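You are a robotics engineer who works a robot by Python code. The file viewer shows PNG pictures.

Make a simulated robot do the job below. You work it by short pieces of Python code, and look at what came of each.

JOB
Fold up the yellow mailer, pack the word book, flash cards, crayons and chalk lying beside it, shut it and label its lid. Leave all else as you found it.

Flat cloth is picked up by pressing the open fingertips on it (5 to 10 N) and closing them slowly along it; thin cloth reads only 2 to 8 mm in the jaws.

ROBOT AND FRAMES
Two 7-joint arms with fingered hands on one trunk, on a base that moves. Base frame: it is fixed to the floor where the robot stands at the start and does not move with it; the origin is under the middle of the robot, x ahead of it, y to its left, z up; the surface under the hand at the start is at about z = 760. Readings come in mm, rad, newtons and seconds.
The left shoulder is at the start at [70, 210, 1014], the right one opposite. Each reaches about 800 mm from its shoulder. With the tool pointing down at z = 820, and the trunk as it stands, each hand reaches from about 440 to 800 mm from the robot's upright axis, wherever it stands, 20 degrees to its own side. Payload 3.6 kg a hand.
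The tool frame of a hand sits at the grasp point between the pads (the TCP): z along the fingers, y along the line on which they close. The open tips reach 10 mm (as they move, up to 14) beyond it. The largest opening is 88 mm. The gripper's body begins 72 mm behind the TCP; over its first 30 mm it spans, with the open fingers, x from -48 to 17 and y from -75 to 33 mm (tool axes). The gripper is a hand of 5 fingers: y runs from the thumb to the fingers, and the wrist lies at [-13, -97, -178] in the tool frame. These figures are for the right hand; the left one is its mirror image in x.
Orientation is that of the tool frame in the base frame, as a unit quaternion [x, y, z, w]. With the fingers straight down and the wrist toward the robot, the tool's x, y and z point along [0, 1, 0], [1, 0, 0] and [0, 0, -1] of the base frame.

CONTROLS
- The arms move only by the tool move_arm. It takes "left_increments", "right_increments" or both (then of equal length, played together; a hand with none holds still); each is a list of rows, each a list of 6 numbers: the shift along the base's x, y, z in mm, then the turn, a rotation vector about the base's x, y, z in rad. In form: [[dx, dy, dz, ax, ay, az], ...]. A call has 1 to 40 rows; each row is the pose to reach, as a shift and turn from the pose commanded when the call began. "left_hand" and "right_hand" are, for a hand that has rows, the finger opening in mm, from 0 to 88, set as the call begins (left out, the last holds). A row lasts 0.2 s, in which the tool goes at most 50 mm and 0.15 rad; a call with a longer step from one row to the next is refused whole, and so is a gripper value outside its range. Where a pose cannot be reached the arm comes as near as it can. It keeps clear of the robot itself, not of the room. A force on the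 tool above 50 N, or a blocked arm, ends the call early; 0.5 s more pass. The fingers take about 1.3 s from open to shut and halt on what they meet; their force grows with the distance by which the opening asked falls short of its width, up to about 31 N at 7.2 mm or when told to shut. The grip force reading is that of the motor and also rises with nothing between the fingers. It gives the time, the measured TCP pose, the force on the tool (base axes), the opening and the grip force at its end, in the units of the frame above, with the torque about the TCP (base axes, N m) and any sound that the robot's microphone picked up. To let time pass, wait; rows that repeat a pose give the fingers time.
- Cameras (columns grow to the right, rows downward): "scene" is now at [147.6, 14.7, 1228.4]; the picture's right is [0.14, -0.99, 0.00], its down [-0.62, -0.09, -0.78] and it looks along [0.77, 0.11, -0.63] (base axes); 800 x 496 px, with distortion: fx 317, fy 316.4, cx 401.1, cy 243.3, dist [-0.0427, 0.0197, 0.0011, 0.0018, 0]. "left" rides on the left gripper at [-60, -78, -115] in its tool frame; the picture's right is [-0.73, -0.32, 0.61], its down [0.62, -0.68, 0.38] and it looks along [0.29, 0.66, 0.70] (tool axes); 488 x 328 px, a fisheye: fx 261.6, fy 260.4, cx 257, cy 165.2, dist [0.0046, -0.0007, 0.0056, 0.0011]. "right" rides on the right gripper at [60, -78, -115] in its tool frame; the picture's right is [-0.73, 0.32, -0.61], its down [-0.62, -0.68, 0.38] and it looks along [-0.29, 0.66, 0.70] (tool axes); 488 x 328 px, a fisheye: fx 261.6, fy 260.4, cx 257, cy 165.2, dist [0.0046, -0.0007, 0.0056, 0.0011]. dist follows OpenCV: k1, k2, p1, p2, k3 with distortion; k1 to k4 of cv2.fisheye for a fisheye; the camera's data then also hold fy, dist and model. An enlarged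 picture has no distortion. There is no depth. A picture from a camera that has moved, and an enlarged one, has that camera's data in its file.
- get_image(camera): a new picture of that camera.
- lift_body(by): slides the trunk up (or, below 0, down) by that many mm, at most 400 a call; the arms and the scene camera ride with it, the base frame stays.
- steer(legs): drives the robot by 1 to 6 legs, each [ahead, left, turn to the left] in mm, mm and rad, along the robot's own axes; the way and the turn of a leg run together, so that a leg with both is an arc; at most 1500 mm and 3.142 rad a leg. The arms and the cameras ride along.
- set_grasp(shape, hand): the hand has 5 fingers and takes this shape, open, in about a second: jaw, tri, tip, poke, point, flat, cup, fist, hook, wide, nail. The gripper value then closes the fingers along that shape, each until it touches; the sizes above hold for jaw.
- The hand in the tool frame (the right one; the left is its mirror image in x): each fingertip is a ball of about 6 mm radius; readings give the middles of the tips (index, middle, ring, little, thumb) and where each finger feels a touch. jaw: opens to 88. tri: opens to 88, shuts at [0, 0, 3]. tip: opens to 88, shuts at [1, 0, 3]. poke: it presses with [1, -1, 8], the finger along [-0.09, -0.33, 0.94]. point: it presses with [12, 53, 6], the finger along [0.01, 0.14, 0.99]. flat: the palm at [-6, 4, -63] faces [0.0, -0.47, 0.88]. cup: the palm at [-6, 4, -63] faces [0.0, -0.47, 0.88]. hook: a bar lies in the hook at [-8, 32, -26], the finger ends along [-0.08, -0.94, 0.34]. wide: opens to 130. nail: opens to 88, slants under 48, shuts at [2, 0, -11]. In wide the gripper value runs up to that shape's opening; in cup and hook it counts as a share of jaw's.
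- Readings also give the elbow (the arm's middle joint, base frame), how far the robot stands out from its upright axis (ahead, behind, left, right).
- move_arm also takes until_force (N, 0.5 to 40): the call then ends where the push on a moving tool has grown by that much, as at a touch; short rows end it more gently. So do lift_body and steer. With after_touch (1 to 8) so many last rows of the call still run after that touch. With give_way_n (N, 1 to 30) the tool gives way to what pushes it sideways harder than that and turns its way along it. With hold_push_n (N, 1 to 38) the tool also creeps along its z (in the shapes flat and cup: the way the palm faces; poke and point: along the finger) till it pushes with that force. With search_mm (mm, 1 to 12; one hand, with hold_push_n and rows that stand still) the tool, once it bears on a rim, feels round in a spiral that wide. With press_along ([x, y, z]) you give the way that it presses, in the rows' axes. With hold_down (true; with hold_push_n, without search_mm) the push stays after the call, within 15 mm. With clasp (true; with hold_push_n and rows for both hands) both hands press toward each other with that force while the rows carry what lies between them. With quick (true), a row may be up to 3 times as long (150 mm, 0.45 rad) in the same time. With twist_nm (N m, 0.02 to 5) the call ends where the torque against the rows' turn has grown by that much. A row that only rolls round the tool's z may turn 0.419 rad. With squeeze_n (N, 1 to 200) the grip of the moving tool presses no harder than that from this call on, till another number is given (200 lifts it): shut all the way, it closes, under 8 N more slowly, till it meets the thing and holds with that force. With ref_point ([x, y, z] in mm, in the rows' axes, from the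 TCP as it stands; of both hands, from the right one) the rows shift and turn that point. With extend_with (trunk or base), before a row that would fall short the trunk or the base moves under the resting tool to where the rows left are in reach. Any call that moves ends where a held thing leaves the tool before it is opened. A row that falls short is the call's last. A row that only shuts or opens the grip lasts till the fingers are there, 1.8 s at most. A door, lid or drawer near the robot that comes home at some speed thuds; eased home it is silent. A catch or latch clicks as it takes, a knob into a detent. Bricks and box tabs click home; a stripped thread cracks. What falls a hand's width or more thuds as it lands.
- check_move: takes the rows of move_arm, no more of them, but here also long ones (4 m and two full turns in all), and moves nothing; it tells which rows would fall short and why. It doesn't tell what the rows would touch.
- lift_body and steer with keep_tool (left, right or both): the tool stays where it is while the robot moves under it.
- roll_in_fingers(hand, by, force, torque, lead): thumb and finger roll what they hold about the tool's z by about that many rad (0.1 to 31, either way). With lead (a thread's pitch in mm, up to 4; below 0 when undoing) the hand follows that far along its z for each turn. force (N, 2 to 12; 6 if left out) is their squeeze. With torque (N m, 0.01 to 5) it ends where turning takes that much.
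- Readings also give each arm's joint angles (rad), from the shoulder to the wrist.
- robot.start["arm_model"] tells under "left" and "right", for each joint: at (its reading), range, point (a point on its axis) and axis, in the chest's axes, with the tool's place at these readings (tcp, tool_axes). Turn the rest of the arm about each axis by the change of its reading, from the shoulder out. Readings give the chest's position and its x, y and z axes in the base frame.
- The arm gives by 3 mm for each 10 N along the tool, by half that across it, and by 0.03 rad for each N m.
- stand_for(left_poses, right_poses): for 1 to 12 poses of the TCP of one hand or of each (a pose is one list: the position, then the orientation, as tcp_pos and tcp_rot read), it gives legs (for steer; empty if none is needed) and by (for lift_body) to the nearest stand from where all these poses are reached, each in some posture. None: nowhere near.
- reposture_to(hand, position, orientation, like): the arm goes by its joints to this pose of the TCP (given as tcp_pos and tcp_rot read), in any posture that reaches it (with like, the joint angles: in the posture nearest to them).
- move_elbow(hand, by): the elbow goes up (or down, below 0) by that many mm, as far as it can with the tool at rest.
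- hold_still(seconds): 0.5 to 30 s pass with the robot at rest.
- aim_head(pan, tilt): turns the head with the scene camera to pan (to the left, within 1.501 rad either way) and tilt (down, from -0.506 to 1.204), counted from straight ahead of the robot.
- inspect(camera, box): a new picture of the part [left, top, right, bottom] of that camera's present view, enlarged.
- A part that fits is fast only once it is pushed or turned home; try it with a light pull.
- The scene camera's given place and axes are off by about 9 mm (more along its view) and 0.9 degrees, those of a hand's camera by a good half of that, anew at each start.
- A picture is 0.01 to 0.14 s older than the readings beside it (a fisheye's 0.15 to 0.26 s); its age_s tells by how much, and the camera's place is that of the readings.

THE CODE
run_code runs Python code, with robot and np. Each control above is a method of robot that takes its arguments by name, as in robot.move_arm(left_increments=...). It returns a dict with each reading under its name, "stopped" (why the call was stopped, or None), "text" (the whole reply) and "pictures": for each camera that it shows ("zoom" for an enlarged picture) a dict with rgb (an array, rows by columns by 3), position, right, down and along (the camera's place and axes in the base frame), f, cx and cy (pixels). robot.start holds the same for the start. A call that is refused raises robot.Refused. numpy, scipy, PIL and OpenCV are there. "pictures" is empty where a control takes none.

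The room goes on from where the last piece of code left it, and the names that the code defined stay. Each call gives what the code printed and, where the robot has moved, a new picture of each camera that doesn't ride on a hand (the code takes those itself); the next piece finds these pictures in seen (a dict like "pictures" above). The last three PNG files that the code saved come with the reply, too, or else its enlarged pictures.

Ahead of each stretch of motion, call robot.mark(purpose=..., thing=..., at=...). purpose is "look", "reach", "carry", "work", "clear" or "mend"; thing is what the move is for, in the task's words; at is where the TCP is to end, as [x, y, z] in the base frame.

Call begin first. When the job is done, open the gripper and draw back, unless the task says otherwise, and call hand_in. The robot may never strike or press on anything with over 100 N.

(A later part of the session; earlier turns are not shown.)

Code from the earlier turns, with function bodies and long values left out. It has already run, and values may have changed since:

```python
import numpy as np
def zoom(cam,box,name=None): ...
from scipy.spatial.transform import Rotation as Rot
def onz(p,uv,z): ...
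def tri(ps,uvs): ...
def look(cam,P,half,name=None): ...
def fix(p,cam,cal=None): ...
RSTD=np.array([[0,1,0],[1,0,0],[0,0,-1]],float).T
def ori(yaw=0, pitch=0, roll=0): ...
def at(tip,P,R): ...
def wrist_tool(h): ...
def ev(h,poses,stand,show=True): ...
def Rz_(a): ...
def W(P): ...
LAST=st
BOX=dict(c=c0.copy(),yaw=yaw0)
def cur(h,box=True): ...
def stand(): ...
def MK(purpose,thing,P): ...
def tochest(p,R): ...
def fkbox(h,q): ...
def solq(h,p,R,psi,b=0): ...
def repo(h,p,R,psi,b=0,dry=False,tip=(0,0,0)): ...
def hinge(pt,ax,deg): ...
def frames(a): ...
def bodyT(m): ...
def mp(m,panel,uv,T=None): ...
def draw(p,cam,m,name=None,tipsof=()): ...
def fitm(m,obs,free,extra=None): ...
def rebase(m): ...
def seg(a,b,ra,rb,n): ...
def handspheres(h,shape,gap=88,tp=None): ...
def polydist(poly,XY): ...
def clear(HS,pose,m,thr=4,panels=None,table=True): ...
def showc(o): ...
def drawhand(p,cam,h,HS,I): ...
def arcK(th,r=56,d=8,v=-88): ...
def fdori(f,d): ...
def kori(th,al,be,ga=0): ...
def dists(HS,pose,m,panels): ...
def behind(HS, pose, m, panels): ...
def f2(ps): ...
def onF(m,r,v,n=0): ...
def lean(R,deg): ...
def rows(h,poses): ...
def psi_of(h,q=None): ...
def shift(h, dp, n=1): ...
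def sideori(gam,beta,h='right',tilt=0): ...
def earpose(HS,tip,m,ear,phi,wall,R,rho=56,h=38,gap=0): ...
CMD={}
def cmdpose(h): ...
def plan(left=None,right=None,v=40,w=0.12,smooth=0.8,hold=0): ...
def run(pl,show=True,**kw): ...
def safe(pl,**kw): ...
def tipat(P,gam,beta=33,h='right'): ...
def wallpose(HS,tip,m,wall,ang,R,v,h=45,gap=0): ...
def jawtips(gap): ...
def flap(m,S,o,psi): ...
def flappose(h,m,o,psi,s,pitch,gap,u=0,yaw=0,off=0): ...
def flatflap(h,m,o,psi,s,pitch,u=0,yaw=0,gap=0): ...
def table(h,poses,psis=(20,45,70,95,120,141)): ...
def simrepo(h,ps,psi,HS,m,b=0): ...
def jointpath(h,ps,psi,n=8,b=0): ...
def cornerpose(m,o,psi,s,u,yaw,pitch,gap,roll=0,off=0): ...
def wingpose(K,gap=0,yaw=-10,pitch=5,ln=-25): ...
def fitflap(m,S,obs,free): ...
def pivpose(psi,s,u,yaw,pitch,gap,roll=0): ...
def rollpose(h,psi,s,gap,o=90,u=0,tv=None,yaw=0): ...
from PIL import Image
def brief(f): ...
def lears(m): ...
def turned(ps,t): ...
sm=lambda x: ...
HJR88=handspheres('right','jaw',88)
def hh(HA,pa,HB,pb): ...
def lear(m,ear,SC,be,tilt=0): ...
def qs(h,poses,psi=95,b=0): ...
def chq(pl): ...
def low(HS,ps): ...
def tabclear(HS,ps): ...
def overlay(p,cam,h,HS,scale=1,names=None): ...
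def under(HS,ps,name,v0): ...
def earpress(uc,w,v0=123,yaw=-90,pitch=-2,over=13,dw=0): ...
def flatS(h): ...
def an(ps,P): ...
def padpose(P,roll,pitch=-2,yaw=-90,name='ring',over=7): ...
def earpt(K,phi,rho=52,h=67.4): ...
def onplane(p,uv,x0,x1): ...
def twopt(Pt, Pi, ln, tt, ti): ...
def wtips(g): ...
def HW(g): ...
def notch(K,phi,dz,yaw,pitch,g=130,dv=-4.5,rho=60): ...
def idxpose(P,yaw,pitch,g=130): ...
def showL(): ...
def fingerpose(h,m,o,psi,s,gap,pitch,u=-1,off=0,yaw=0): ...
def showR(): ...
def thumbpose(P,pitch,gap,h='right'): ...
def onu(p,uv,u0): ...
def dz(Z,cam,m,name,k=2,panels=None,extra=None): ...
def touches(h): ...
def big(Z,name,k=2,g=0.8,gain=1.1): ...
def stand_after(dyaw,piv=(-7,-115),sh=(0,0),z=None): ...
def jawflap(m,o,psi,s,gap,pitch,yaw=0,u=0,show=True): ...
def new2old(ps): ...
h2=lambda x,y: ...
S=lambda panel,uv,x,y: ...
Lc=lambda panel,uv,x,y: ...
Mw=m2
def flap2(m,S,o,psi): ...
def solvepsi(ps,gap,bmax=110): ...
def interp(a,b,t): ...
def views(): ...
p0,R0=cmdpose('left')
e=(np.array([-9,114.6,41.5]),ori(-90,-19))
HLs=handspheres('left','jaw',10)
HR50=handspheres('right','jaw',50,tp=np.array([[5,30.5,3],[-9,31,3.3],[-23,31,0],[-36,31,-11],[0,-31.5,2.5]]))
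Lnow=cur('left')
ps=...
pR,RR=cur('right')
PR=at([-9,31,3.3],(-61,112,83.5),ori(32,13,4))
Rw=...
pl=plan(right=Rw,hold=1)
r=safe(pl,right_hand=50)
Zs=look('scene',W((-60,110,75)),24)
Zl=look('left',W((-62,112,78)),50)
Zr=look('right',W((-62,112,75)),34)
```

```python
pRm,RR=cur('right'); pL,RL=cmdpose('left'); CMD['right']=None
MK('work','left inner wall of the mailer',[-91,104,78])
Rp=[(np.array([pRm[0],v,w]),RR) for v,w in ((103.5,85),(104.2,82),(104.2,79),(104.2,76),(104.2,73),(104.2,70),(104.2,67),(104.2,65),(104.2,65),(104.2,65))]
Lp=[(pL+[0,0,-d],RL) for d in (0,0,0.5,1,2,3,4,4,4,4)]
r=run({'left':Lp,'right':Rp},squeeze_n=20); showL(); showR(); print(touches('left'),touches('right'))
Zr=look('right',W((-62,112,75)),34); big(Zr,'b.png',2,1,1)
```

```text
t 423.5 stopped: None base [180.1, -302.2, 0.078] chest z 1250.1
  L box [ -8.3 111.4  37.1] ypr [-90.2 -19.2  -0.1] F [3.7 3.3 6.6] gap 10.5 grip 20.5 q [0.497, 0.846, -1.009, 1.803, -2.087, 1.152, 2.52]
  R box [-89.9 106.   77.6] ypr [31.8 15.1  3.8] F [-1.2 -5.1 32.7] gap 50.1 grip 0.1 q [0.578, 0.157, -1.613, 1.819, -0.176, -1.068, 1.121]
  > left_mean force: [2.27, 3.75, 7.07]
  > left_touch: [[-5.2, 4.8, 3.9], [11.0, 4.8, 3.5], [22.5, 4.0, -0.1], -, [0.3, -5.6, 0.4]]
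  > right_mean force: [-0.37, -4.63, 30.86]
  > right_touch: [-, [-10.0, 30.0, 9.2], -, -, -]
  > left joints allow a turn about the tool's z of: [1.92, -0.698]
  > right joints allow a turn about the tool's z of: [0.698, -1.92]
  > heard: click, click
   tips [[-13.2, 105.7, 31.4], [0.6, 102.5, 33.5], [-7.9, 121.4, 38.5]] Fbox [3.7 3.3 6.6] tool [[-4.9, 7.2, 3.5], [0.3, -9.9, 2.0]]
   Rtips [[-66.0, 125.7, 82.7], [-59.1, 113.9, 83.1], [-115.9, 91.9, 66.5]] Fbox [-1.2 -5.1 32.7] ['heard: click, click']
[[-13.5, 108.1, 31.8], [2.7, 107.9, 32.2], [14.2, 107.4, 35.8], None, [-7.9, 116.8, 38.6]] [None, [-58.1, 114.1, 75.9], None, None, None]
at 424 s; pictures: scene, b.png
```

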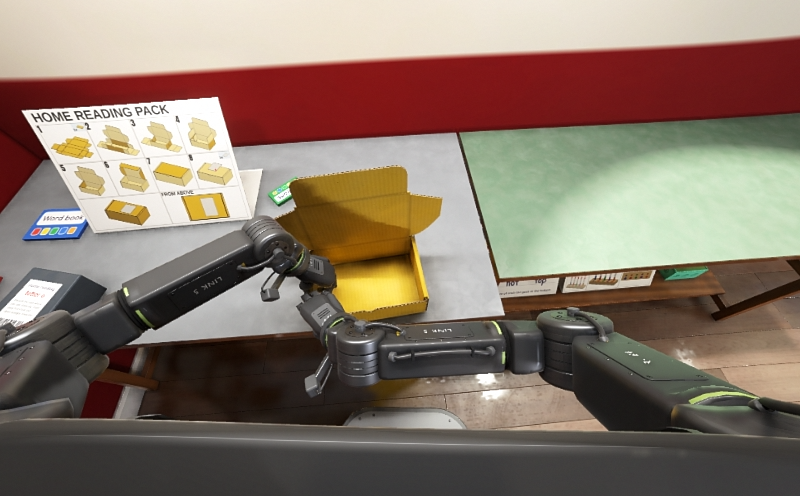

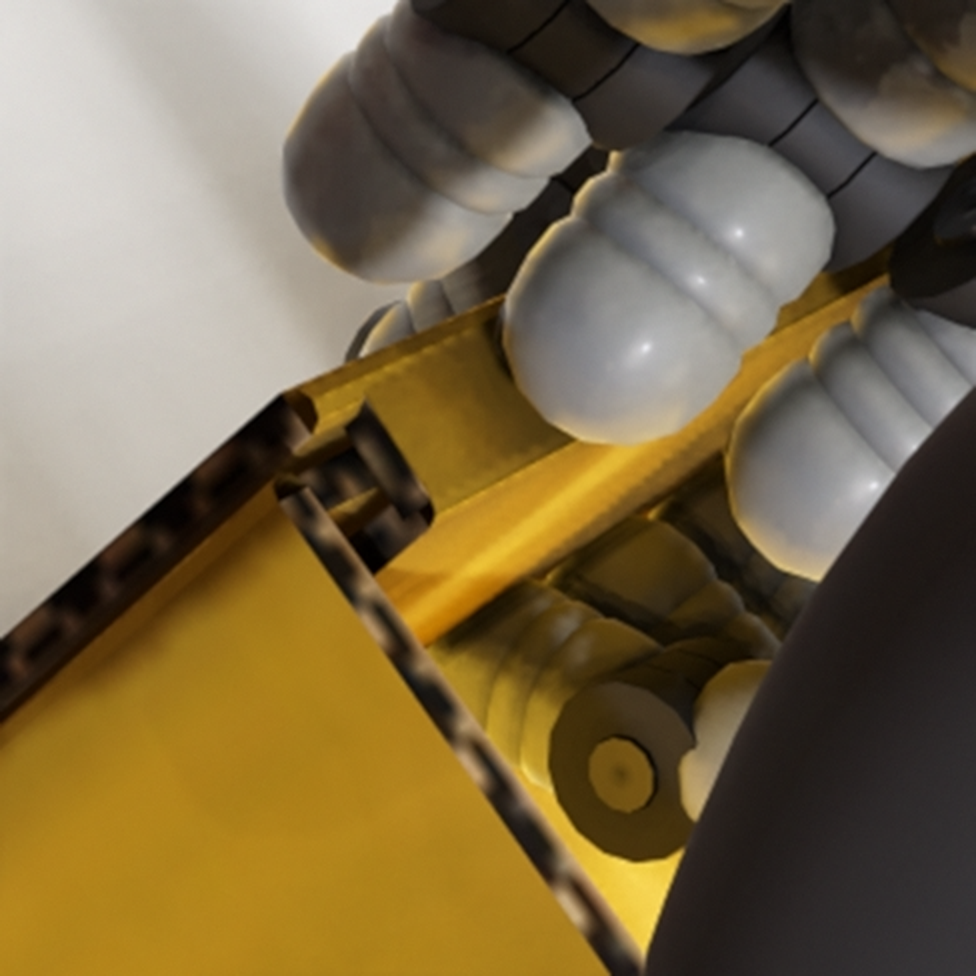

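```python
Za=look('scene',W((35,-108,15)),16); big(Za,'a.png',1,0.7,1.15)
Zb=look('scene',W((-35,-108,25)),16); big(Zb,'b.png',1,0.7,1.15)
Zl=robot.get_image(camera='left'); print(Zl['text']); big(Zl['pictures']['left'],'c.png',2,1,1)
```

```text
taken
at 424 s; pictures: a.png, b.png, c.png
```

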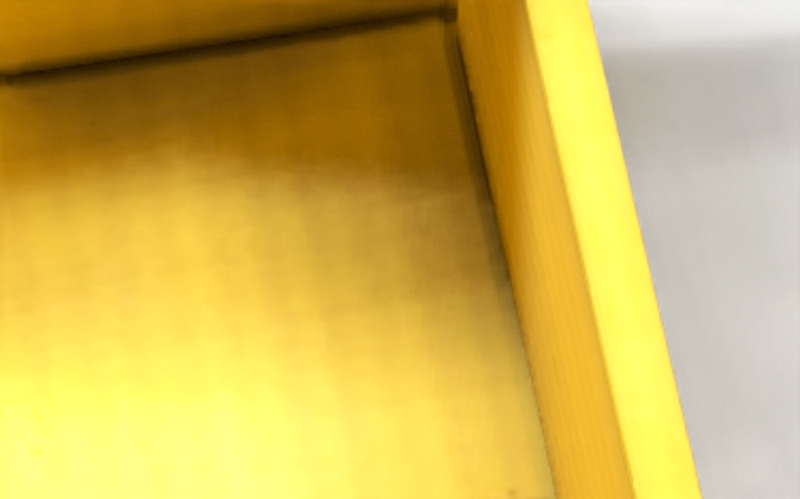

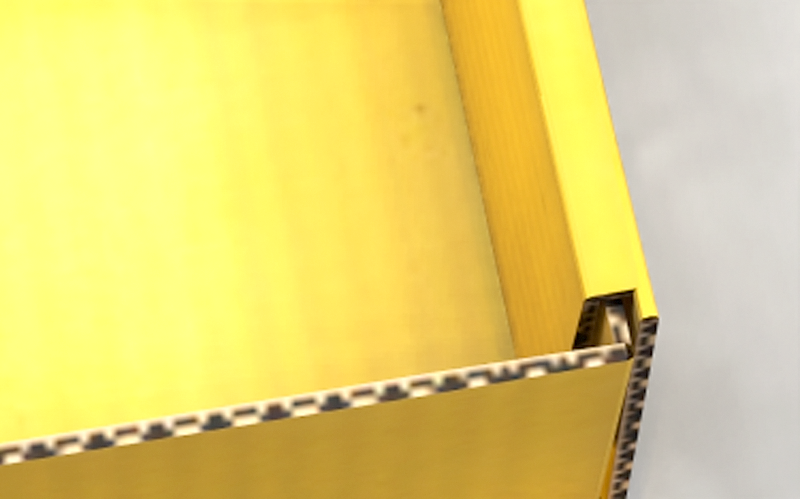

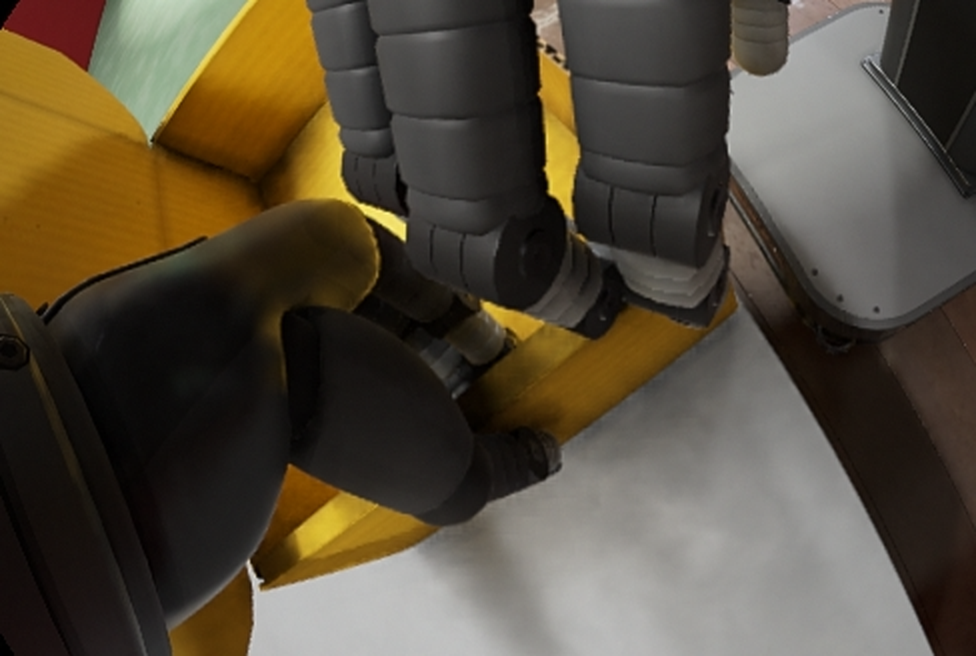

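```python
Zb=zoom('scene',[0,190,110,260]); big(Zb,'a.png',1,1,1)
Zd=zoom('scene',[0,255,130,345]); big(Zd,'b.png',1,1,1)
p=robot.start['pictures']['scene']; Image.fromarray(p['rgb']).resize((1600,992),Image.LANCZOS).save('c.png')
import os; print([f for f in os.listdir('.') if f.endswith('.png')][:80])
```

```text
['a1.png', 'a3.png', 'a2.png', 'a.png', 'c.png', 'b.png']
at 424 s; pictures: a.png, b.png, c.png
```

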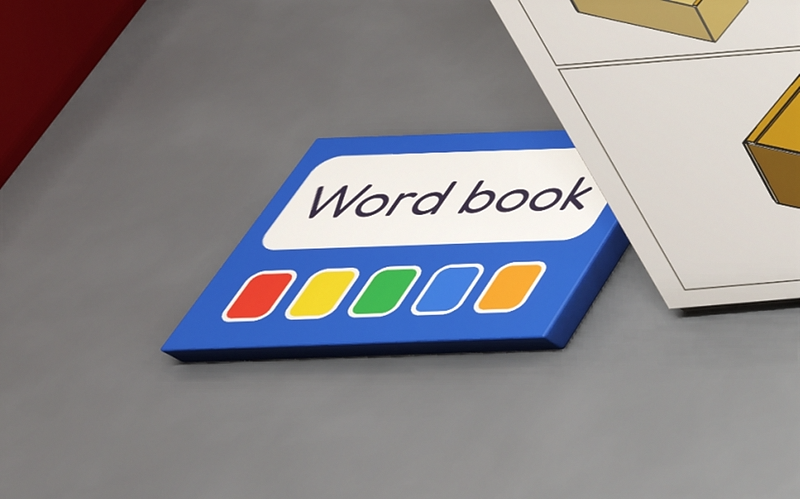

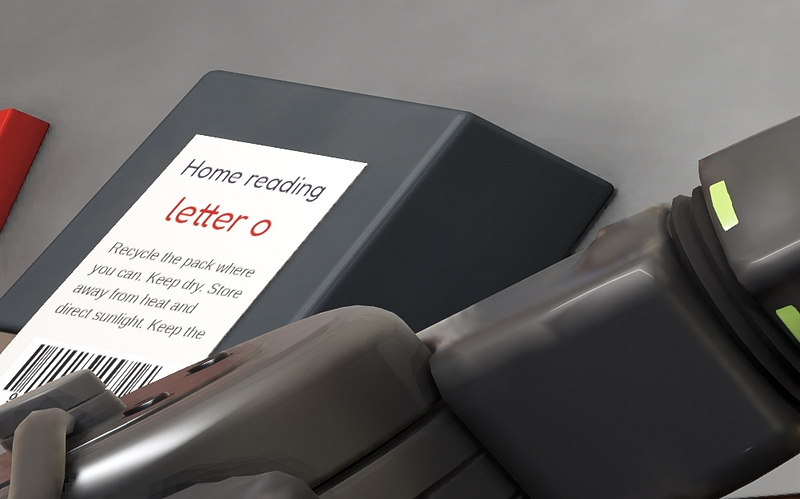

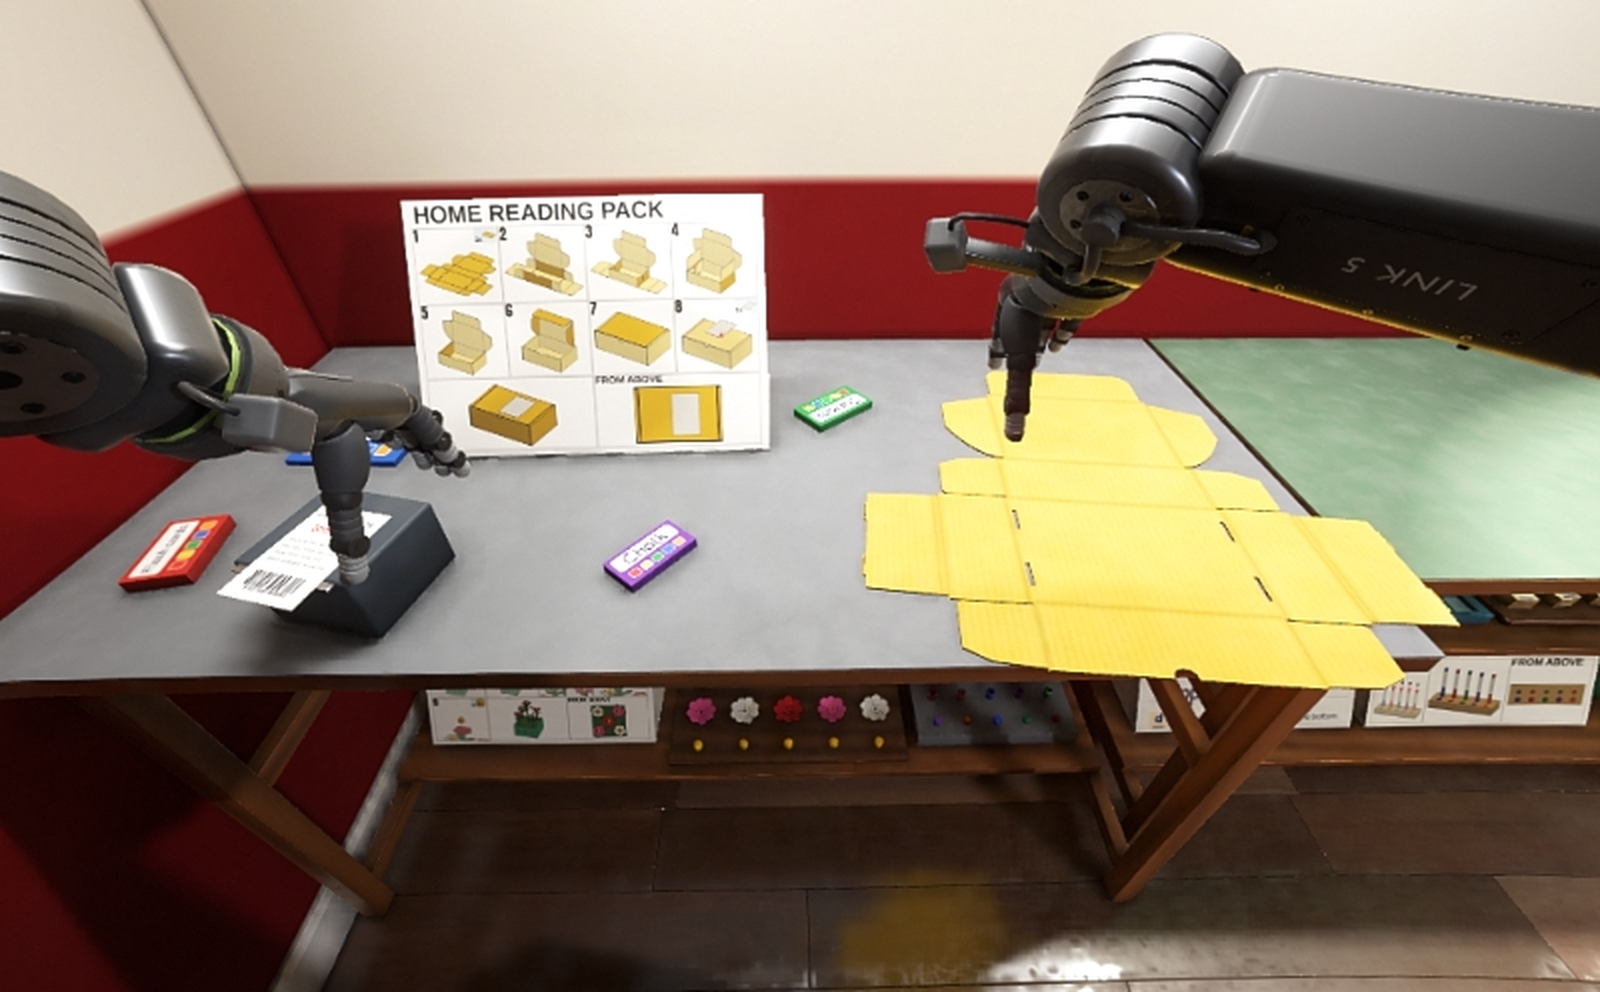

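```python
qb=fix(Zb,'scene'); q0=fix(robot.start['pictures']['scene'],'scene'); qd=fix(Zd,'scene')
print('book bottom',onz(qb,(180,361),759),onz(qb,(562,348),759))
for z in (769,772,775): print(z,[np.round(onz(qb,uv,z)).ravel()[:2].tolist() for uv in ((160,350),(545,337),(317,138))])
print('board corner',onz(qb,(670,308),762))
for nm,pts,z in (('cards',[(122,581),(185,577),(236,516),(168,519)],778),('cardsbot',[(127,591),(192,588)],759),('chalk',[(604,571),(633,585),(697,538),(672,520)],771.5),('crayons',[(795,410),(820,424),(872,400),(848,386)],771),('dispbot',[(378,639),(455,556)],759),('tableL',[(0,620),(330,347),(0,682),(1440,657)],759)):
    print(nm,[np.round(onz(q0,(np.array(uv)+0.5)/2-0.5,z)).ravel()[:2].tolist() for uv in pts])
print('disp top back right',tri([q0,qd],[np.array((430,501))/2,(470,112)]) )
print('disp bot back right',onz(qd,(616,188),759))
print('label far right',tri([q0,qd],[np.array((391,517))/2,(367,163)]) )
```

```text
book bottom [[644.62 745.98 759.  ]] [[663.62 606.96 759.  ]]
769 [[643.0, 742.0], [662.0, 603.0], [742.0, 756.0]]
772 [[642.0, 737.0], [661.0, 599.0], [740.0, 751.0]]
775 [[640.0, 732.0], [659.0, 595.0], [738.0, 746.0]]
board corner [[682.8  574.12 762.  ]]
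cards [[438.0, 729.0], [452.0, 674.0], [537.0, 700.0], [521.0, 769.0]]
cardsbot [[440.0, 741.0], [453.0, 681.0]]
chalk [[532.0, 276.0], [519.0, 241.0], [591.0, 199.0], [614.0, 233.0]]
crayons [[848.0, 141.0], [820.0, 104.0], [890.0, 43.0], [922.0, 79.0]]
dispbot [[429.0, 454.0], [537.0, 445.0]]
tableL [[392.0, 821.0], [940.0, 931.0], [338.0, 744.0], [562.0, -485.0]]
disp top back right (array([534.6 , 439.19, 835.46]), [0.715738904121609, 0.7157389041215353])
disp bot back right [[535.45 443.69 759.  ]]
label far right (array([510.07, 464.95, 834.06]), [0.3185057624822385, 0.3185057624823087])
at 424 s; pictures: none, as the robot has not moved
```

```python
TY=np.radians(10.5); T0=np.array([484.9,-65.9,761.8])
def toT(P): return (np.array(P,float)-T0)@Rz_(TY)
def frT(P): return T0+np.array(P,float)@Rz_(TY).T
print('wall foot',[np.round(toT(onz(q0,(np.array(uv)+0.5)/2-0.5,0).ravel())) for uv in ((290,991),(345,880),(420,740))])
print('wall corner (red top)',np.round(toT(onz(q0,(165,173.5),759).ravel())))
print('robot',toT(LAST['chest position']),'box',toT(BOX['c']),np.degrees(BOX['yaw']-TY))
bookP=(np.array([348,692,6.]),ori(-3,0)); bookU=(np.array([330,680,110.]),ori(-3,0))
cardsP=(np.array([145,770,8.]),ori(9,0)); crayP=(np.array([407,84,6.]),ori(38,0)); chalkP=(np.array([133,283,6.]),ori(49,0))
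for st in ((-260,200,0,350),(-260,200,-10,350),(-240,230,-10,400),(-280,260,-10,380),(-300,280,0,350)):
    print(st)
    ev('left',[bookP,bookU,cardsP,chalkP,(np.array([108,95,10.]),ori(-10,0)),(np.array([100,95,110.]),ori(-10,0))],st)
    ev('right',[crayP,(np.array([100,-25,35.]),ori(90,-10)),(np.array([100,175,35.]),ori(90,-10)),(np.array([100,250,110.]),ori(90,0))],st)
```

```text
wall foot [array([ -51.,  942., -762.]), array([ 102.,  941., -762.]), array([ 364.,  924., -762.])]
wall corner (red top) [627. 895.  -3.]
robot [-344.02 -179.21  488.3 ] box [  87.66 -135.45    0.  ] 5.1383129875705915
(-260, 200, 0, 350)
    [348. 692.   6.] | - m0.86 psi 104 [-129..128] | + m0.47 psi -114 [-129..128]
    [330. 680. 110.] | - m0.71 psi 101 [-129..128] | + m0.42 psi -126 [-129..128]
    [145. 770.   8.] | - m0.90 psi 119 [-129..128] | + m0.31 psi -129 [-129..128]
    [133. 283.   6.] | - m0.01 psi 128 [] | + m0.01 psi 128 []
    [108.  95.  10.] | - m-0.11 psi 90 [] | + m-0.11 psi 90 []
    [100.  95. 110.] | - m-0.20 psi 95 [] | + m-0.20 psi 95 []
    [407.  84.   6.] | - m0.81 psi 99 [-3..128] | + m0.30 psi 27 [-3..128]
    [100. -25.  35.] | - m0.37 psi 92 [68..128] | + m0.37 psi 92 [68..128]
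    [100. 175.  35.] | - m0.42 psi 86 [59..128] | + m0.10 psi 65 [59..77]
    [100. 250. 110.] | - m0.43 psi 81 [54..128] | + m0.02 psi 54 []
(-260, 200, -10, 350)
    [348. 692.   6.] | - m0.91 psi 108 [-129..128] | + m0.42 psi -117 [-129..128]
    [330. 680. 110.] | - m0.69 psi 99 [-129..128] | + m0.39 psi -129 [-129..128]
    [145. 770.   8.] | - m0.69 psi 128 [-129..128] | + m0.30 psi -129 [-129..72]
    [133. 283.   6.] | - m-0.05 psi 128 [] | + m-0.02 psi 128 []
    [108.  95.  10.] | - m0.06 psi 117 [113..117] | + m0.06 psi 117 [113..117]
    [100.  95. 110.] | - m0.12 psi 126 [119..126] | + m0.12 psi 126 [119..126]
    [407.  84.   6.] | - m-1.00 psi -180 [] | + m-1.00 psi -180 []
    [100. -25.  35.] | - m0.51 psi 101 [68..126] | + m0.51 psi 101 [68..126]
    [100. 175.  35.] | - m0.58 psi 99 [59..128] | + m0.17 psi 68 [59..128]
    [100. 250. 110.] | - m0.58 psi 92 [54..128] | + m0.26 psi 128 [54..128]
(-240, 230, -10, 400)
    [348. 692.   6.] | - m1.04 psi 110 [-129..128] | + m0.40 psi -111 [-129..128]
    [330. 680. 110.] | - m0.80 psi 101 [-129..128] | + m0.38 psi -126 [-129..128]
    [145. 770.   8.] | - m0.49 psi 63 [-129..128] | + m0.40 psi 128 [-129..128]
    [133. 283.   6.] | - m-0.11 psi 119 [] | + m0.02 psi 128 []
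    [108.  95.  10.] | - m-0.10 psi 95 [] | + m-0.10 psi 95 []
    [100.  95. 110.] | - m-0.22 psi 99 [] | + m-0.22 psi 99 []
    [407.  84.   6.] | - m0.52 psi 86 [29..128] | + m0.49 psi 108 [29..128]
    [100. -25.  35.] | - m0.54 psi 101 [65..126] | + m0.54 psi 101 [65..126]
    [100. 175.  35.] | - m0.55 psi 90 [54..128] | + m0.25 psi 68 [54..108]
    [100. 250. 110.] | - m0.51 psi 81 [47..128] | + m0.16 psi 56 [47..83]
(-280, 260, -10, 380)
    [348. 692.   6.] | - m0.97 psi 108 [-129..128] | + m0.45 psi -111 [-129..54]
    [330. 680. 110.] | - m0.76 psi 101 [-129..128] | + m0.41 psi -123 [-129..128]
    [145. 770.   8.] | - m0.78 psi 128 [-129..128] | + m0.53 psi 122 [-129..128]
    [133. 283.   6.] | - m0.02 psi 128 [] | + m0.03 psi 128 [128..128]
    [108.  95.  10.] | - m-0.08 psi 90 [] | + m-0.08 psi 90 []
    [100.  95. 110.] | - m-0.18 psi 95 [] | + m-0.18 psi 95 []
    [407.  84.   6.] out of reach
    [100. -25.  35.] | - m0.53 psi 108 [68..128] | + m0.53 psi 108 [68..128]
    [100. 175.  35.] | - m0.62 psi 99 [56..128] | + m0.35 psi 81 [56..128]
    [100. 250. 110.] | - m0.59 psi 92 [50..128] | + m0.39 psi 119 [50..128]
(-300, 280, 0, 350)
    [348. 692.   6.] | - m0.86 psi 101 [-129..128] | + m0.41 psi -117 [-129..45]
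    [330. 680. 110.] | - m0.70 psi 101 [-129..128] | + m0.33 psi -129 [-129..128]
    [145. 770.   8.] | - m0.76 psi 99 [-129..128] | + m0.62 psi 110 [-129..128]
    [133. 283.   6.] | - m-0.21 psi 110 [] | + m-0.21 psi 110 []
    [108.  95.  10.] | - m-1.00 psi -180 [] | + m-1.00 psi -180 []
    [100.  95. 110.] | - m-1.00 psi -180 [] | + m-1.00 psi -180 []
    [407.  84.   6.] | - m0.38 psi 14 [-129..128] | + m0.38 psi 14 [-129..128]
    [100. -25.  35.] | - m0.46 psi 104 [74..128] | + m0.46 psi 104 [74..128]
    [100. 175.  35.] | - m0.50 psi 95 [63..128] | + m0.34 psi 83 [63..128]
    [100. 250. 110.] | - m0.46 psi 86 [56..128] | + m0.36 psi 117 [56..128]
at 424 s; pictures: none, as the robot has not moved
```

```python
Mw.update(oL=90,bL=90,iL=90)
def wgrip(h,m,rho,d,t,obl,gap=3):
    sv=-1 if h=='right' else 1; S_='R' if h=='right' else 'L'
    T=(bodyT(m)@frames(m)['w'+S_]); t_=np.radians(t)
    z=np.array([-np.cos(t_),-sv*np.sin(t_),0]); y=np.array([0,0,-1.]); x=np.cross(y,z)
    R=T[:3,:3]@np.array([x,y,z]).T@Rot.from_euler('x',-obl,degrees=True).as_matrix()
    P=mp(m,'w'+S_,[(151.7+rho,sv*(107.5+d),-1.5)])[0]
    return at([0,0,2.5],P,R)
def ypr(R):
    e=Rot.from_matrix(R@RSTD.T).as_euler('ZXY',degrees=True); return np.round([e[0],-e[2],e[1]])
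HR3=handspheres('right','jaw',3); HL3=handspheres('left','jaw',3)
def lidm(th,w,tk=0): 
    m=dict(Mw); m.update(lid=th,wL=w,wR=w,tuck=tk); return m
def wseq(steps,show=True):
    Rs=[];Ls=[]
    for th,w,t,obl in steps:
        m=lidm(th,w); a=wgrip('right',m,112,38,t,obl); b=wgrip('left',m,112,38,t,obl); Rs.append(a); Ls.append(b)
        if show:
            c={k:v for k,v in clear(HR3,a,m,8).items() if k[1]!='wR' or 'tip' not in k[0]}
            print((th,w),np.round(a[0]),ypr(a[1]),'wrist',np.round(a[0]+a[1]@wrist_tool('right')),hh(HR3,a,HL3,b),showc(c))
    return Rs,Ls
Rs,Ls=wseq([(0,0,40,15),(0,30,40,10),(0,60,40,-5),(0,93,40,-22),(20,93,35,-22),(42,93,25,-22)])
for st in ((-430,0,0,490),(-500,0,0,490),(-500,0,0,380),(-560,0,0,400)):
    print(st); ev('right',Rs,st)
```

```text
(0, 0) [  76. -147.  188.] [ 0. 15. 40.] wrist [ -64. -251.  292.] (272, 'index_tip', 'index_tip') index/wR:4 ring/wR:4.1 thumb/wR:5.9 middle/wR:6.1
(0, 30) [  56. -142.  188.] [-30.  10.  40.] wrist [-109. -175.  300.] (165, 'cam', 'cam') index/wR:4.8 ring/wR:5.1 thumb/wR:5.4 middle/wR:6.8
(0, 60) [  42. -127.  188.] [-60.  -5.  40.] wrist [-110. -122.  321.] (115, 'cam', 'cam') thumb/wR:3.2 index/wR:6.4 ring/wR:7.4
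(0, 93) [  37. -106.  187.] [-93. -22.  40.] wrist [-101.  -76.  333.] (62, 'wrist', 'wrist') thumb/wR:-0.7 index/wR:7
(20, 93) [   0. -106.  167.] [-94. -24.  55.] wrist [-171.  -77.  272.] (63, 'wrist', 'wrist') thumb/wR:-0.2 index/wR:7
(42, 93) [ -29. -106.  132.] [-97. -27.  67.] wrist [-218.  -78.  200.] (66, 'wrist', 'wrist') thumb/wR:-0.2 index/wR:7
(-430, 0, 0, 490)
    [  76. -147.  188.] | - m0.46 psi 20 [-6..122] | + m0.33 psi 18 [-3..126]
    [  56. -142.  188.] | - m0.29 psi -3 [-3..117] | + m-0.13 psi 36 []
    [  42. -127.  188.] | - m0.03 psi -3 [-3..-3] | + m0.03 psi -3 [-3..-3]
    [  37. -106.  187.] | - m0.04 psi 128 [128..128] | + m0.04 psi 128 [128..128]
    [   0. -106.  167.] | - m0.20 psi -12 [-12..2] | + m0.20 psi -12 [-12..2]
    [ -29. -106.  132.] | - m0.42 psi -21 [-24..18] | + m0.42 psi -18 [-24..18]
(-500, 0, 0, 490)
    [  76. -147.  188.] | - m0.73 psi 47 [-6..119] | + m0.37 psi 32 [-3..128]
    [  56. -142.  188.] | - m0.37 psi 0 [-3..119] | + m-0.18 psi -3 []
    [  42. -127.  188.] | - m0.06 psi 0 [0..128] | + m0.16 psi 122 [0..128]
    [  37. -106.  187.] | - m0.17 psi 128 [117..128] | + m0.17 psi 128 [117..128]
    [   0. -106.  167.] | - m0.17 psi -3 [-3..11] | + m0.17 psi -3 [-3..11]
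    [ -29. -106.  132.] | - m0.45 psi -6 [-9..32] | + m0.45 psi -6 [-9..32]
(-500, 0, 0, 380)
    [  76. -147.  188.] | - m0.55 psi 59 [-3..126] | + m0.43 psi 54 [-3..104]
    [  56. -142.  188.] | - m0.30 psi 110 [47..128] | + m0.08 psi 113 [81..128]
    [  42. -127.  188.] | - m0.04 psi 110 [110..113] | + m0.19 psi 126 [110..128]
    [  37. -106.  187.] | - m0.14 psi 128 [119..128] | + m0.14 psi 128 [119..128]
    [   0. -106.  167.] | - m-0.12 psi 128 [] | + m-0.12 psi 128 []
    [ -29. -106.  132.] | - m-0.11 psi 23 [] | + m-0.11 psi 23 []
(-560, 0, 0, 400)
    [  76. -147.  188.] | - m0.84 psi 77 [-9..126] | + m0.51 psi 63 [-9..108]
    [  56. -142.  188.] | - m0.43 psi 108 [0..128] | + m0.09 psi 113 [77..128]
    [  42. -127.  188.] | - m0.16 psi 110 [92..119] | + m0.29 psi 122 [92..128]
    [  37. -106.  187.] | - m0.07 psi 128 [122..128] | + m0.24 psi 128 [110..128]
    [   0. -106.  167.] | - m0.02 psi 128 [128..128] | + m0.02 psi 128 [128..128]
    [ -29. -106.  132.] | - m0.28 psi 0 [0..23] | + m0.28 psi 0 [0..23]
at 424 s; pictures: none, as the robot has not moved
```

```python
def wgrip(h,m,rho,d,t,obl,tw=0,inner='thumb'):
    sv=-1 if h=='right' else 1; S_='R' if h=='right' else 'L'
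    T=(bodyT(m)@frames(m)['w'+S_]); t_=np.radians(t)
    z=np.array([-np.cos(t_),-sv*np.sin(t_),0]); y=np.array([0,0,-1. if inner=='thumb' else 1.]); x=np.cross(y,z)
    R=T[:3,:3]@np.array([x,y,z]).T@Rot.from_euler('x',-obl,degrees=True).as_matrix()@Rot.from_euler('z',-sv*tw,degrees=True).as_matrix()
    P=mp(m,'w'+S_,[(151.7+rho,sv*(107.5+d),-1.5)])[0]
    return at([0,0,2.5],P,R)
def wseq(steps,inner,rho=112,d=38,tk=0,show=True):
    Rs=[];Ls=[]
    for th,w,t,obl,tw in steps:
        m=lidm(th,w,tk); a=wgrip('right',m,rho,d,t,obl,tw,inner); b=wgrip('left',m,rho,d,t,obl,tw,inner); Rs.append(a); Ls.append(b)
        if show:
            c={k:v for k,v in clear(HR3,a,m,8).items() if k[1]!='wR' or ('tip' not in k[0] and v<2)}
            print((th,w),np.round(a[0]),ypr(a[1]),'wrist',np.round(a[0]+a[1]@wrist_tool('right')),hh(HR3,a,HL3,b),showc(c))
    return Rs,Ls
Rs,Ls=wseq([(0,0,25,-25,10),(0,30,25,-22,5),(0,60,25,-20,0),(0,93,25,-15,0),(20,93,15,-10,0),(42,93,5,-10,0)],'fingers',108,50)
for st in ((-400,0,0,560),(-430,0,0,490),(-500,0,0,490),(-430,0,0,600)):
    print(st); ev('right',Rs,st)
```

```text
(0, 0) [  75. -158.  184.] [170. -20. -29.] wrist [  88. -248.  365.] (243, 'little_tip', 'little_tip') thumb/wR:-1.2
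(0, 30) [  50. -151.  184.] [145. -20. -27.] wrist [  30. -234.  368.] (213, 'little', 'little') thumb/wR:-0.3
(0, 60) [  32. -132.  184.] [120. -20. -25.] wrist [ -17. -195.  370.] (163, 'little', 'little') thumb/wR:0.2
(0, 93) [  25. -104.  184.] [ 87. -15. -25.] wrist [ -49. -148.  367.] (105, 'middle', 'middle') thumb/wR:1.3
(20, 93) [  -9. -104.  160.] [ 86.  -9. -35.] wrist [-112. -167.  323.] (113, 'middle', 'middle') 
(42, 93) [ -35. -104.  122.] [ 86.  -7. -47.] wrist [-169. -169.  260.] (114, 'middle', 'middle') little/lid:5.9 little/tuck:6.1 little_tip/lid:6.4
(-400, 0, 0, 560)
    [  75. -158.  184.] | - m0.44 psi 101 [68..128] | + m0.52 psi 110 [68..128]
    [  50. -151.  184.] | - m0.68 psi 101 [54..128] | + m0.68 psi 101 [54..128]
    [  32. -132.  184.] | - m0.50 psi 81 [41..128] | + m0.50 psi 81 [41..128]
    [  25. -104.  184.] | - m0.41 psi 77 [29..128] | + m0.29 psi 63 [29..128]
    [  -9. -104.  160.] | - m0.33 psi 23 [-6..122] | + m0.10 psi 18 [-6..54]
    [ -35. -104.  122.] | - m0.40 psi -6 [-12..119] | + m0.26 psi 104 [-12..119]
(-430, 0, 0, 490)
    [  75. -158.  184.] | - m0.39 psi 110 [77..128] | + m0.44 psi 113 [77..128]
    [  50. -151.  184.] | - m0.60 psi 101 [63..128] | + m0.60 psi 101 [63..128]
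    [  32. -132.  184.] | - m0.49 psi 86 [54..128] | + m0.49 psi 86 [54..128]
    [  25. -104.  184.] | - m0.39 psi 86 [50..128] | + m0.22 psi 68 [50..128]
    [  -9. -104.  160.] | - m0.24 psi 45 [14..126] | + m0.21 psi 50 [14..99]
    [ -35. -104.  122.] | - m0.24 psi -9 [-9..122] | + m0.10 psi -9 [-9..122]
(-500, 0, 0, 490)
    [  75. -158.  184.] | - m0.23 psi 110 [83..128] | + m0.32 psi 122 [83..128]
    [  50. -151.  184.] | - m0.57 psi 108 [63..128] | + m0.57 psi 108 [63..128]
    [  32. -132.  184.] | - m0.68 psi 101 [50..128] | + m0.68 psi 101 [50..128]
    [  25. -104.  184.] | - m0.66 psi 101 [45..128] | + m0.34 psi 74 [45..104]
    [  -9. -104.  160.] | - m0.48 psi 68 [14..128] | + m0.36 psi 65 [14..117]
    [ -35. -104.  122.] | - m0.43 psi 18 [-3..128] | + m0.12 psi 5 [-3..128]
(-430, 0, 0, 600)
    [  75. -158.  184.] | - m0.33 psi 95 [65..128] | + m0.51 psi 113 [65..128]
    [  50. -151.  184.] | - m0.72 psi 101 [47..128] | + m0.72 psi 101 [47..128]
    [  32. -132.  184.] | - m0.70 psi 92 [32..128] | + m0.70 psi 92 [32..128]
    [  25. -104.  184.] | - m0.61 psi 90 [5..128] | + m0.33 psi 65 [5..126]
    [  -9. -104.  160.] | - m0.53 psi 38 [-6..128] | + m0.14 psi 20 [-6..59]
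    [ -35. -104.  122.] | - m0.61 psi 9 [-9..126] | + m0.31 psi 108 [-9..126]
at 424 s; pictures: none, as the robot has not moved
```

```python
def b2t(ps): return (toT(W(ps[0])),Rz_(BOX['yaw']-TY)@ps[1])
def mg(h,poses,st,b=None):
    e=ev(h,poses,st,False); return (e.min(0).max() if b is None else e[:,b].min())
bookPl=[b2t((np.array([5,10,8.]),ori(0,0))),b2t((np.array([-5,10,100.]),ori(0,0)))]
pl90=[b2t((np.array([5,30,20.]),ori(-90,0))),b2t((np.array([0,30,100.]),ori(-90,0)))]
pl0=[b2t((np.array([5,0,20.]),ori(0,0))),b2t((np.array([0,0,100.]),ori(0,0)))]
tasks={'bookP':[bookP,bookU],'bookPl':bookPl,'cardsP':[cardsP],'cardsP2':[(cardsP[0],ori(-81,0))],'pl90':pl90,'crayP':[crayP],'chalkP':[chalkP],'chalkP2':[(chalkP[0],ori(-41,0))]}
import itertools
res=[]
for a,l,hd,z in itertools.product((-400,-340,-280,-240),(-180,-100,-20,60,140,220,300),(-15,0,15),(400,470,540)):
    st=(a,l,hd,z); res.append((st,{k:round(float(mg('left',v,st)),2) for k,v in tasks.items()}))
def best(keys,n=6):
    rr_=sorted(res,key=lambda x:-min(x[1][k] for k in keys))[:n]; print(keys)
    for st,d in rr_: print('  ',st,{k:v for k,v in d.items() if v>0})
best(['bookP']); best(['bookPl']); best(['bookPl','cardsP']); best(['bookP','cardsP','pl90']); best(['crayP','pl90','chalkP']); best(['bookPl','crayP','chalkP']); best(['cardsP','pl90','crayP'])
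```

```text
['bookP']
   (-280, 300, -15, 470) {'bookP': 0.93, 'cardsP': 0.59, 'cardsP2': 0.3, 'chalkP': 0.07, 'chalkP2': 0.55}
   (-240, 220, -15, 400) {'bookP': 0.91, 'cardsP': 0.45, 'cardsP2': 0.06, 'chalkP2': 0.19}
   (-240, 220, -15, 470) {'bookP': 0.9, 'cardsP': 0.57, 'chalkP': 0.02, 'chalkP2': 0.41}
   (-240, 300, -15, 470) {'bookP': 0.88, 'cardsP': 0.55, 'cardsP2': 0.37, 'chalkP2': 0.44}
   (-240, 300, -15, 540) {'bookP': 0.88, 'cardsP': 0.67, 'cardsP2': 0.28, 'chalkP2': 0.6}
   (-240, 300, 0, 470) {'bookP': 0.85, 'cardsP': 0.83, 'cardsP2': 0.37, 'chalkP2': 0.54}
['bookPl']
   (-400, -180, 15, 400) {'bookPl': 0.38, 'pl90': 0.64, 'chalkP': 0.53, 'chalkP2': 0.4}
   (-400, -180, 15, 470) {'bookPl': 0.36, 'pl90': 0.56, 'chalkP': 0.64}
   (-400, -180, 0, 540) {'bookPl': 0.31, 'pl90': 0.8, 'chalkP': 0.76}
   (-400, -100, 0, 540) {'bookPl': 0.3, 'pl90': 0.65, 'chalkP': 0.58, 'chalkP2': 0.53}
   (-340, -180, 15, 400) {'bookPl': 0.3, 'pl90': 0.7, 'chalkP': 0.47, 'chalkP2': 0.7}
   (-400, -180, 0, 400) {'bookPl': 0.29, 'pl90': 0.69, 'chalkP': 0.5, 'chalkP2': 0.68}
['bookPl', 'cardsP']
   (-400, -180, -15, 400) {'bookPl': 0.17, 'pl90': 0.59, 'chalkP': 0.54, 'chalkP2': 0.75}
   (-400, -180, -15, 470) {'bookPl': 0.19, 'pl90': 0.71, 'chalkP': 0.66, 'chalkP2': 0.7}
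   (-400, -180, -15, 540) {'bookPl': 0.23, 'pl90': 0.88, 'chalkP': 0.78}
   (-400, -180, 0, 400) {'bookPl': 0.29, 'pl90': 0.69, 'chalkP': 0.5, 'chalkP2': 0.68}
   (-400, -180, 0, 470) {'bookPl': 0.27, 'pl90': 0.75, 'chalkP': 0.62, 'chalkP2': 0.52}
   (-400, -180, 0, 540) {'bookPl': 0.31, 'pl90': 0.8, 'chalkP': 0.76}
['bookP', 'cardsP', 'pl90']
   (-240, 140, -15, 400) {'bookP': 0.71, 'cardsP': 0.48, 'pl90': 0.56, 'crayP': 0.25, 'chalkP2': 0.18}
   (-400, -180, -15, 400) {'bookPl': 0.17, 'pl90': 0.59, 'chalkP': 0.54, 'chalkP2': 0.75}
   (-400, -180, -15, 470) {'bookPl': 0.19, 'pl90': 0.71, 'chalkP': 0.66, 'chalkP2': 0.7}
   (-400, -180, -15, 540) {'bookPl': 0.23, 'pl90': 0.88, 'chalkP': 0.78}
   (-400, -180, 0, 400) {'bookPl': 0.29, 'pl90': 0.69, 'chalkP': 0.5, 'chalkP2': 0.68}
   (-400, -180, 0, 470) {'bookPl': 0.27, 'pl90': 0.75, 'chalkP': 0.62, 'chalkP2': 0.52}
['crayP', 'pl90', 'chalkP']
   (-240, -100, -15, 540) {'bookPl': 0.05, 'pl90': 0.41, 'crayP': 0.57, 'chalkP': 0.48, 'chalkP2': 0.56}
   (-240, -20, -15, 540) {'pl90': 0.54, 'crayP': 0.52, 'chalkP': 0.39, 'chalkP2': 0.8}
   (-240, -180, -15, 540) {'bookPl': 0.24, 'pl90': 0.36, 'crayP': 0.68, 'chalkP': 0.59, 'chalkP2': 0.58}
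   (-340, -180, -15, 400) {'bookPl': 0.08, 'pl90': 0.35, 'crayP': 0.6, 'chalkP': 0.56, 'chalkP2': 0.5}
   (-280, -180, 0, 400) {'bookPl': 0.08, 'pl90': 0.33, 'crayP': 0.55, 'chalkP': 0.41, 'chalkP2': 0.86}
   (-240, -180, 0, 470) {'pl90': 0.33, 'crayP': 0.58, 'chalkP': 0.48, 'chalkP2': 0.96}
['bookPl', 'crayP', 'chalkP']
   (-240, -180, -15, 540) {'bookPl': 0.24, 'pl90': 0.36, 'crayP': 0.68, 'chalkP': 0.59, 'chalkP2': 0.58}
   (-340, -20, -15, 400) {'bookPl': 0.14, 'pl90': 0.52, 'crayP': 0.3, 'chalkP': 0.13, 'chalkP2': 0.67}
   (-340, -100, -15, 400) {'bookPl': 0.12, 'pl90': 0.4, 'crayP': 0.53, 'chalkP': 0.28, 'chalkP2': 0.88}
   (-340, -180, -15, 400) {'bookPl': 0.08, 'pl90': 0.35, 'crayP': 0.6, 'chalkP': 0.56, 'chalkP2': 0.5}
   (-280, -180, 0, 400) {'bookPl': 0.08, 'pl90': 0.33, 'crayP': 0.55, 'chalkP': 0.41, 'chalkP2': 0.86}
   (-240, -100, -15, 540) {'bookPl': 0.05, 'pl90': 0.41, 'crayP': 0.57, 'chalkP': 0.48, 'chalkP2': 0.56}
['cardsP', 'pl90', 'crayP']
   (-240, 60, -15, 400) {'cardsP': 0.55, 'pl90': 0.42, 'crayP': 0.28, 'chalkP2': 0.25}
   (-240, 140, -15, 400) {'bookP': 0.71, 'cardsP': 0.48, 'pl90': 0.56, 'crayP': 0.25, 'chalkP2': 0.18}
   (-400, -180, -15, 400) {'bookPl': 0.17, 'pl90': 0.59, 'chalkP': 0.54, 'chalkP2': 0.75}
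   (-400, -180, -15, 470) {'bookPl': 0.19, 'pl90': 0.71, 'chalkP': 0.66, 'chalkP2': 0.7}
   (-400, -180, -15, 540) {'bookPl': 0.23, 'pl90': 0.88, 'chalkP': 0.78}
   (-400, -180, 0, 400) {'bookPl': 0.29, 'pl90': 0.69, 'chalkP': 0.5, 'chalkP2': 0.68}
at 424 s; pictures: none, as the robot has not moved
```

```python
def bx(ps,bp):
    Rb=Rz_(np.radians(bp[2])); return (np.array([bp[0],bp[1],0])+Rb@ps[0],Rb@ps[1])
def mg2(h,poses,st):
    e=ev(h,poses,st,False); return round(float(e.min(0).max()),2)
fixed={}
STS=list(itertools.product((-300,-270,-240),(80,120,160,200,240),(-35,-25,-15),(400,470,540)))
for st in STS:
    fixed[st]={'bookP':mg2('left',[bookP,bookU],st),'cardsP':max(mg2('left',[cardsP],st),mg2('left',[(cardsP[0],ori(-81,0))],st)),'crayP':mg2('left',[crayP],st),'chalkP':max(mg2('left',[chalkP],st),mg2('left',[(chalkP[0],ori(-41,0))],st))}
out=[]
for st in STS:
    f=fixed[st]
    if min(f.values())<0.1: continue
    for bp in itertools.product((130,170),(-180,-135,-90),(-30,-40,-50)):
        v=mg2('left',[bx((np.array([5,10,8.]),ori(0,0)),bp),bx((np.array([-5,10,100.]),ori(0,0)),bp)],st)
        out.append((min(v,*f.values()),st,bp,v,f))
out.sort(key=lambda x:-x[0])
for o in out[:25]: print(o)
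```

```text
(0.34, (-270, 200, -35, 470), (130, -180, -50), 0.45, {'bookP': 0.48, 'cardsP': 0.48, 'crayP': 0.34, 'chalkP': 0.34})
(0.34, (-270, 200, -35, 470), (130, -135, -40), 0.39, {'bookP': 0.48, 'cardsP': 0.48, 'crayP': 0.34, 'chalkP': 0.34})
(0.34, (-270, 200, -35, 470), (130, -135, -50), 0.47, {'bookP': 0.48, 'cardsP': 0.48, 'crayP': 0.34, 'chalkP': 0.34})
(0.34, (-270, 200, -35, 470), (130, -90, -40), 0.35, {'bookP': 0.48, 'cardsP': 0.48, 'crayP': 0.34, 'chalkP': 0.34})
(0.34, (-270, 200, -35, 470), (130, -90, -50), 0.43, {'bookP': 0.48, 'cardsP': 0.48, 'crayP': 0.34, 'chalkP': 0.34})
(0.34, (-270, 200, -35, 470), (170, -180, -50), 0.45, {'bookP': 0.48, 'cardsP': 0.48, 'crayP': 0.34, 'chalkP': 0.34})
(0.34, (-270, 200, -35, 470), (170, -135, -30), 0.38, {'bookP': 0.48, 'cardsP': 0.48, 'crayP': 0.34, 'chalkP': 0.34})
(0.34, (-270, 200, -35, 470), (170, -135, -40), 0.45, {'bookP': 0.48, 'cardsP': 0.48, 'crayP': 0.34, 'chalkP': 0.34})
(0.34, (-270, 200, -35, 470), (170, -135, -50), 0.53, {'bookP': 0.48, 'cardsP': 0.48, 'crayP': 0.34, 'chalkP': 0.34})
(0.34, (-270, 200, -35, 470), (170, -90, -30), 0.34, {'bookP': 0.48, 'cardsP': 0.48, 'crayP': 0.34, 'chalkP': 0.34})
(0.34, (-270, 200, -35, 470), (170, -90, -40), 0.41, {'bookP': 0.48, 'cardsP': 0.48, 'crayP': 0.34, 'chalkP': 0.34})
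(0.34, (-270, 200, -35, 470), (170, -90, -50), 0.5, {'bookP': 0.48, 'cardsP': 0.48, 'crayP': 0.34, 'chalkP': 0.34})
(0.33, (-270, 200, -35, 470), (130, -135, -30), 0.33, {'bookP': 0.48, 'cardsP': 0.48, 'crayP': 0.34, 'chalkP': 0.34})
(0.32, (-240, 160, -25, 470), (130, -135, -50), 0.45, {'bookP': 0.51, 'cardsP': 0.53, 'crayP': 0.32, 'chalkP': 0.34})
(0.32, (-240, 160, -25, 470), (130, -90, -40), 0.33, {'bookP': 0.51, 'cardsP': 0.53, 'crayP': 0.32, 'chalkP': 0.34})
(0.32, (-240, 160, -25, 470), (130, -90, -50), 0.41, {'bookP': 0.51, 'cardsP': 0.53, 'crayP': 0.32, 'chalkP': 0.34})
(0.32, (-240, 160, -25, 470), (170, -135, -40), 0.43, {'bookP': 0.51, 'cardsP': 0.53, 'crayP': 0.32, 'chalkP': 0.34})
(0.32, (-240, 160, -25, 470), (170, -135, -50), 0.51, {'bookP': 0.51, 'cardsP': 0.53, 'crayP': 0.32, 'chalkP': 0.34})
(0.32, (-240, 160, -25, 470), (170, -90, -30), 0.33, {'bookP': 0.51, 'cardsP': 0.53, 'crayP': 0.32, 'chalkP': 0.34})
(0.32, (-240, 160, -25, 470), (170, -90, -40), 0.39, {'bookP': 0.51, 'cardsP': 0.53, 'crayP': 0.32, 'chalkP': 0.34})
(0.32, (-240, 160, -25, 470), (170, -90, -50), 0.48, {'bookP': 0.51, 'cardsP': 0.53, 'crayP': 0.32, 'chalkP': 0.34})
(0.3, (-240, 160, -25, 470), (130, -135, -40), 0.3, {'bookP': 0.51, 'cardsP': 0.53, 'crayP': 0.32, 'chalkP': 0.34})
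(0.29, (-270, 200, -35, 470), (130, -90, -30), 0.29, {'bookP': 0.48, 'cardsP': 0.48, 'crayP': 0.34, 'chalkP': 0.34})
(0.29, (-240, 160, -35, 470), (130, -180, -40), 0.36, {'bookP': 0.39, 'cardsP': 0.46, 'crayP': 0.29, 'chalkP': 0.31})
(0.29, (-240, 160, -35, 470), (130, -180, -50), 0.44, {'bookP': 0.39, 'cardsP': 0.46, 'crayP': 0.29, 'chalkP': 0.31})
at 424 s; pictures: none, as the robot has not moved
```

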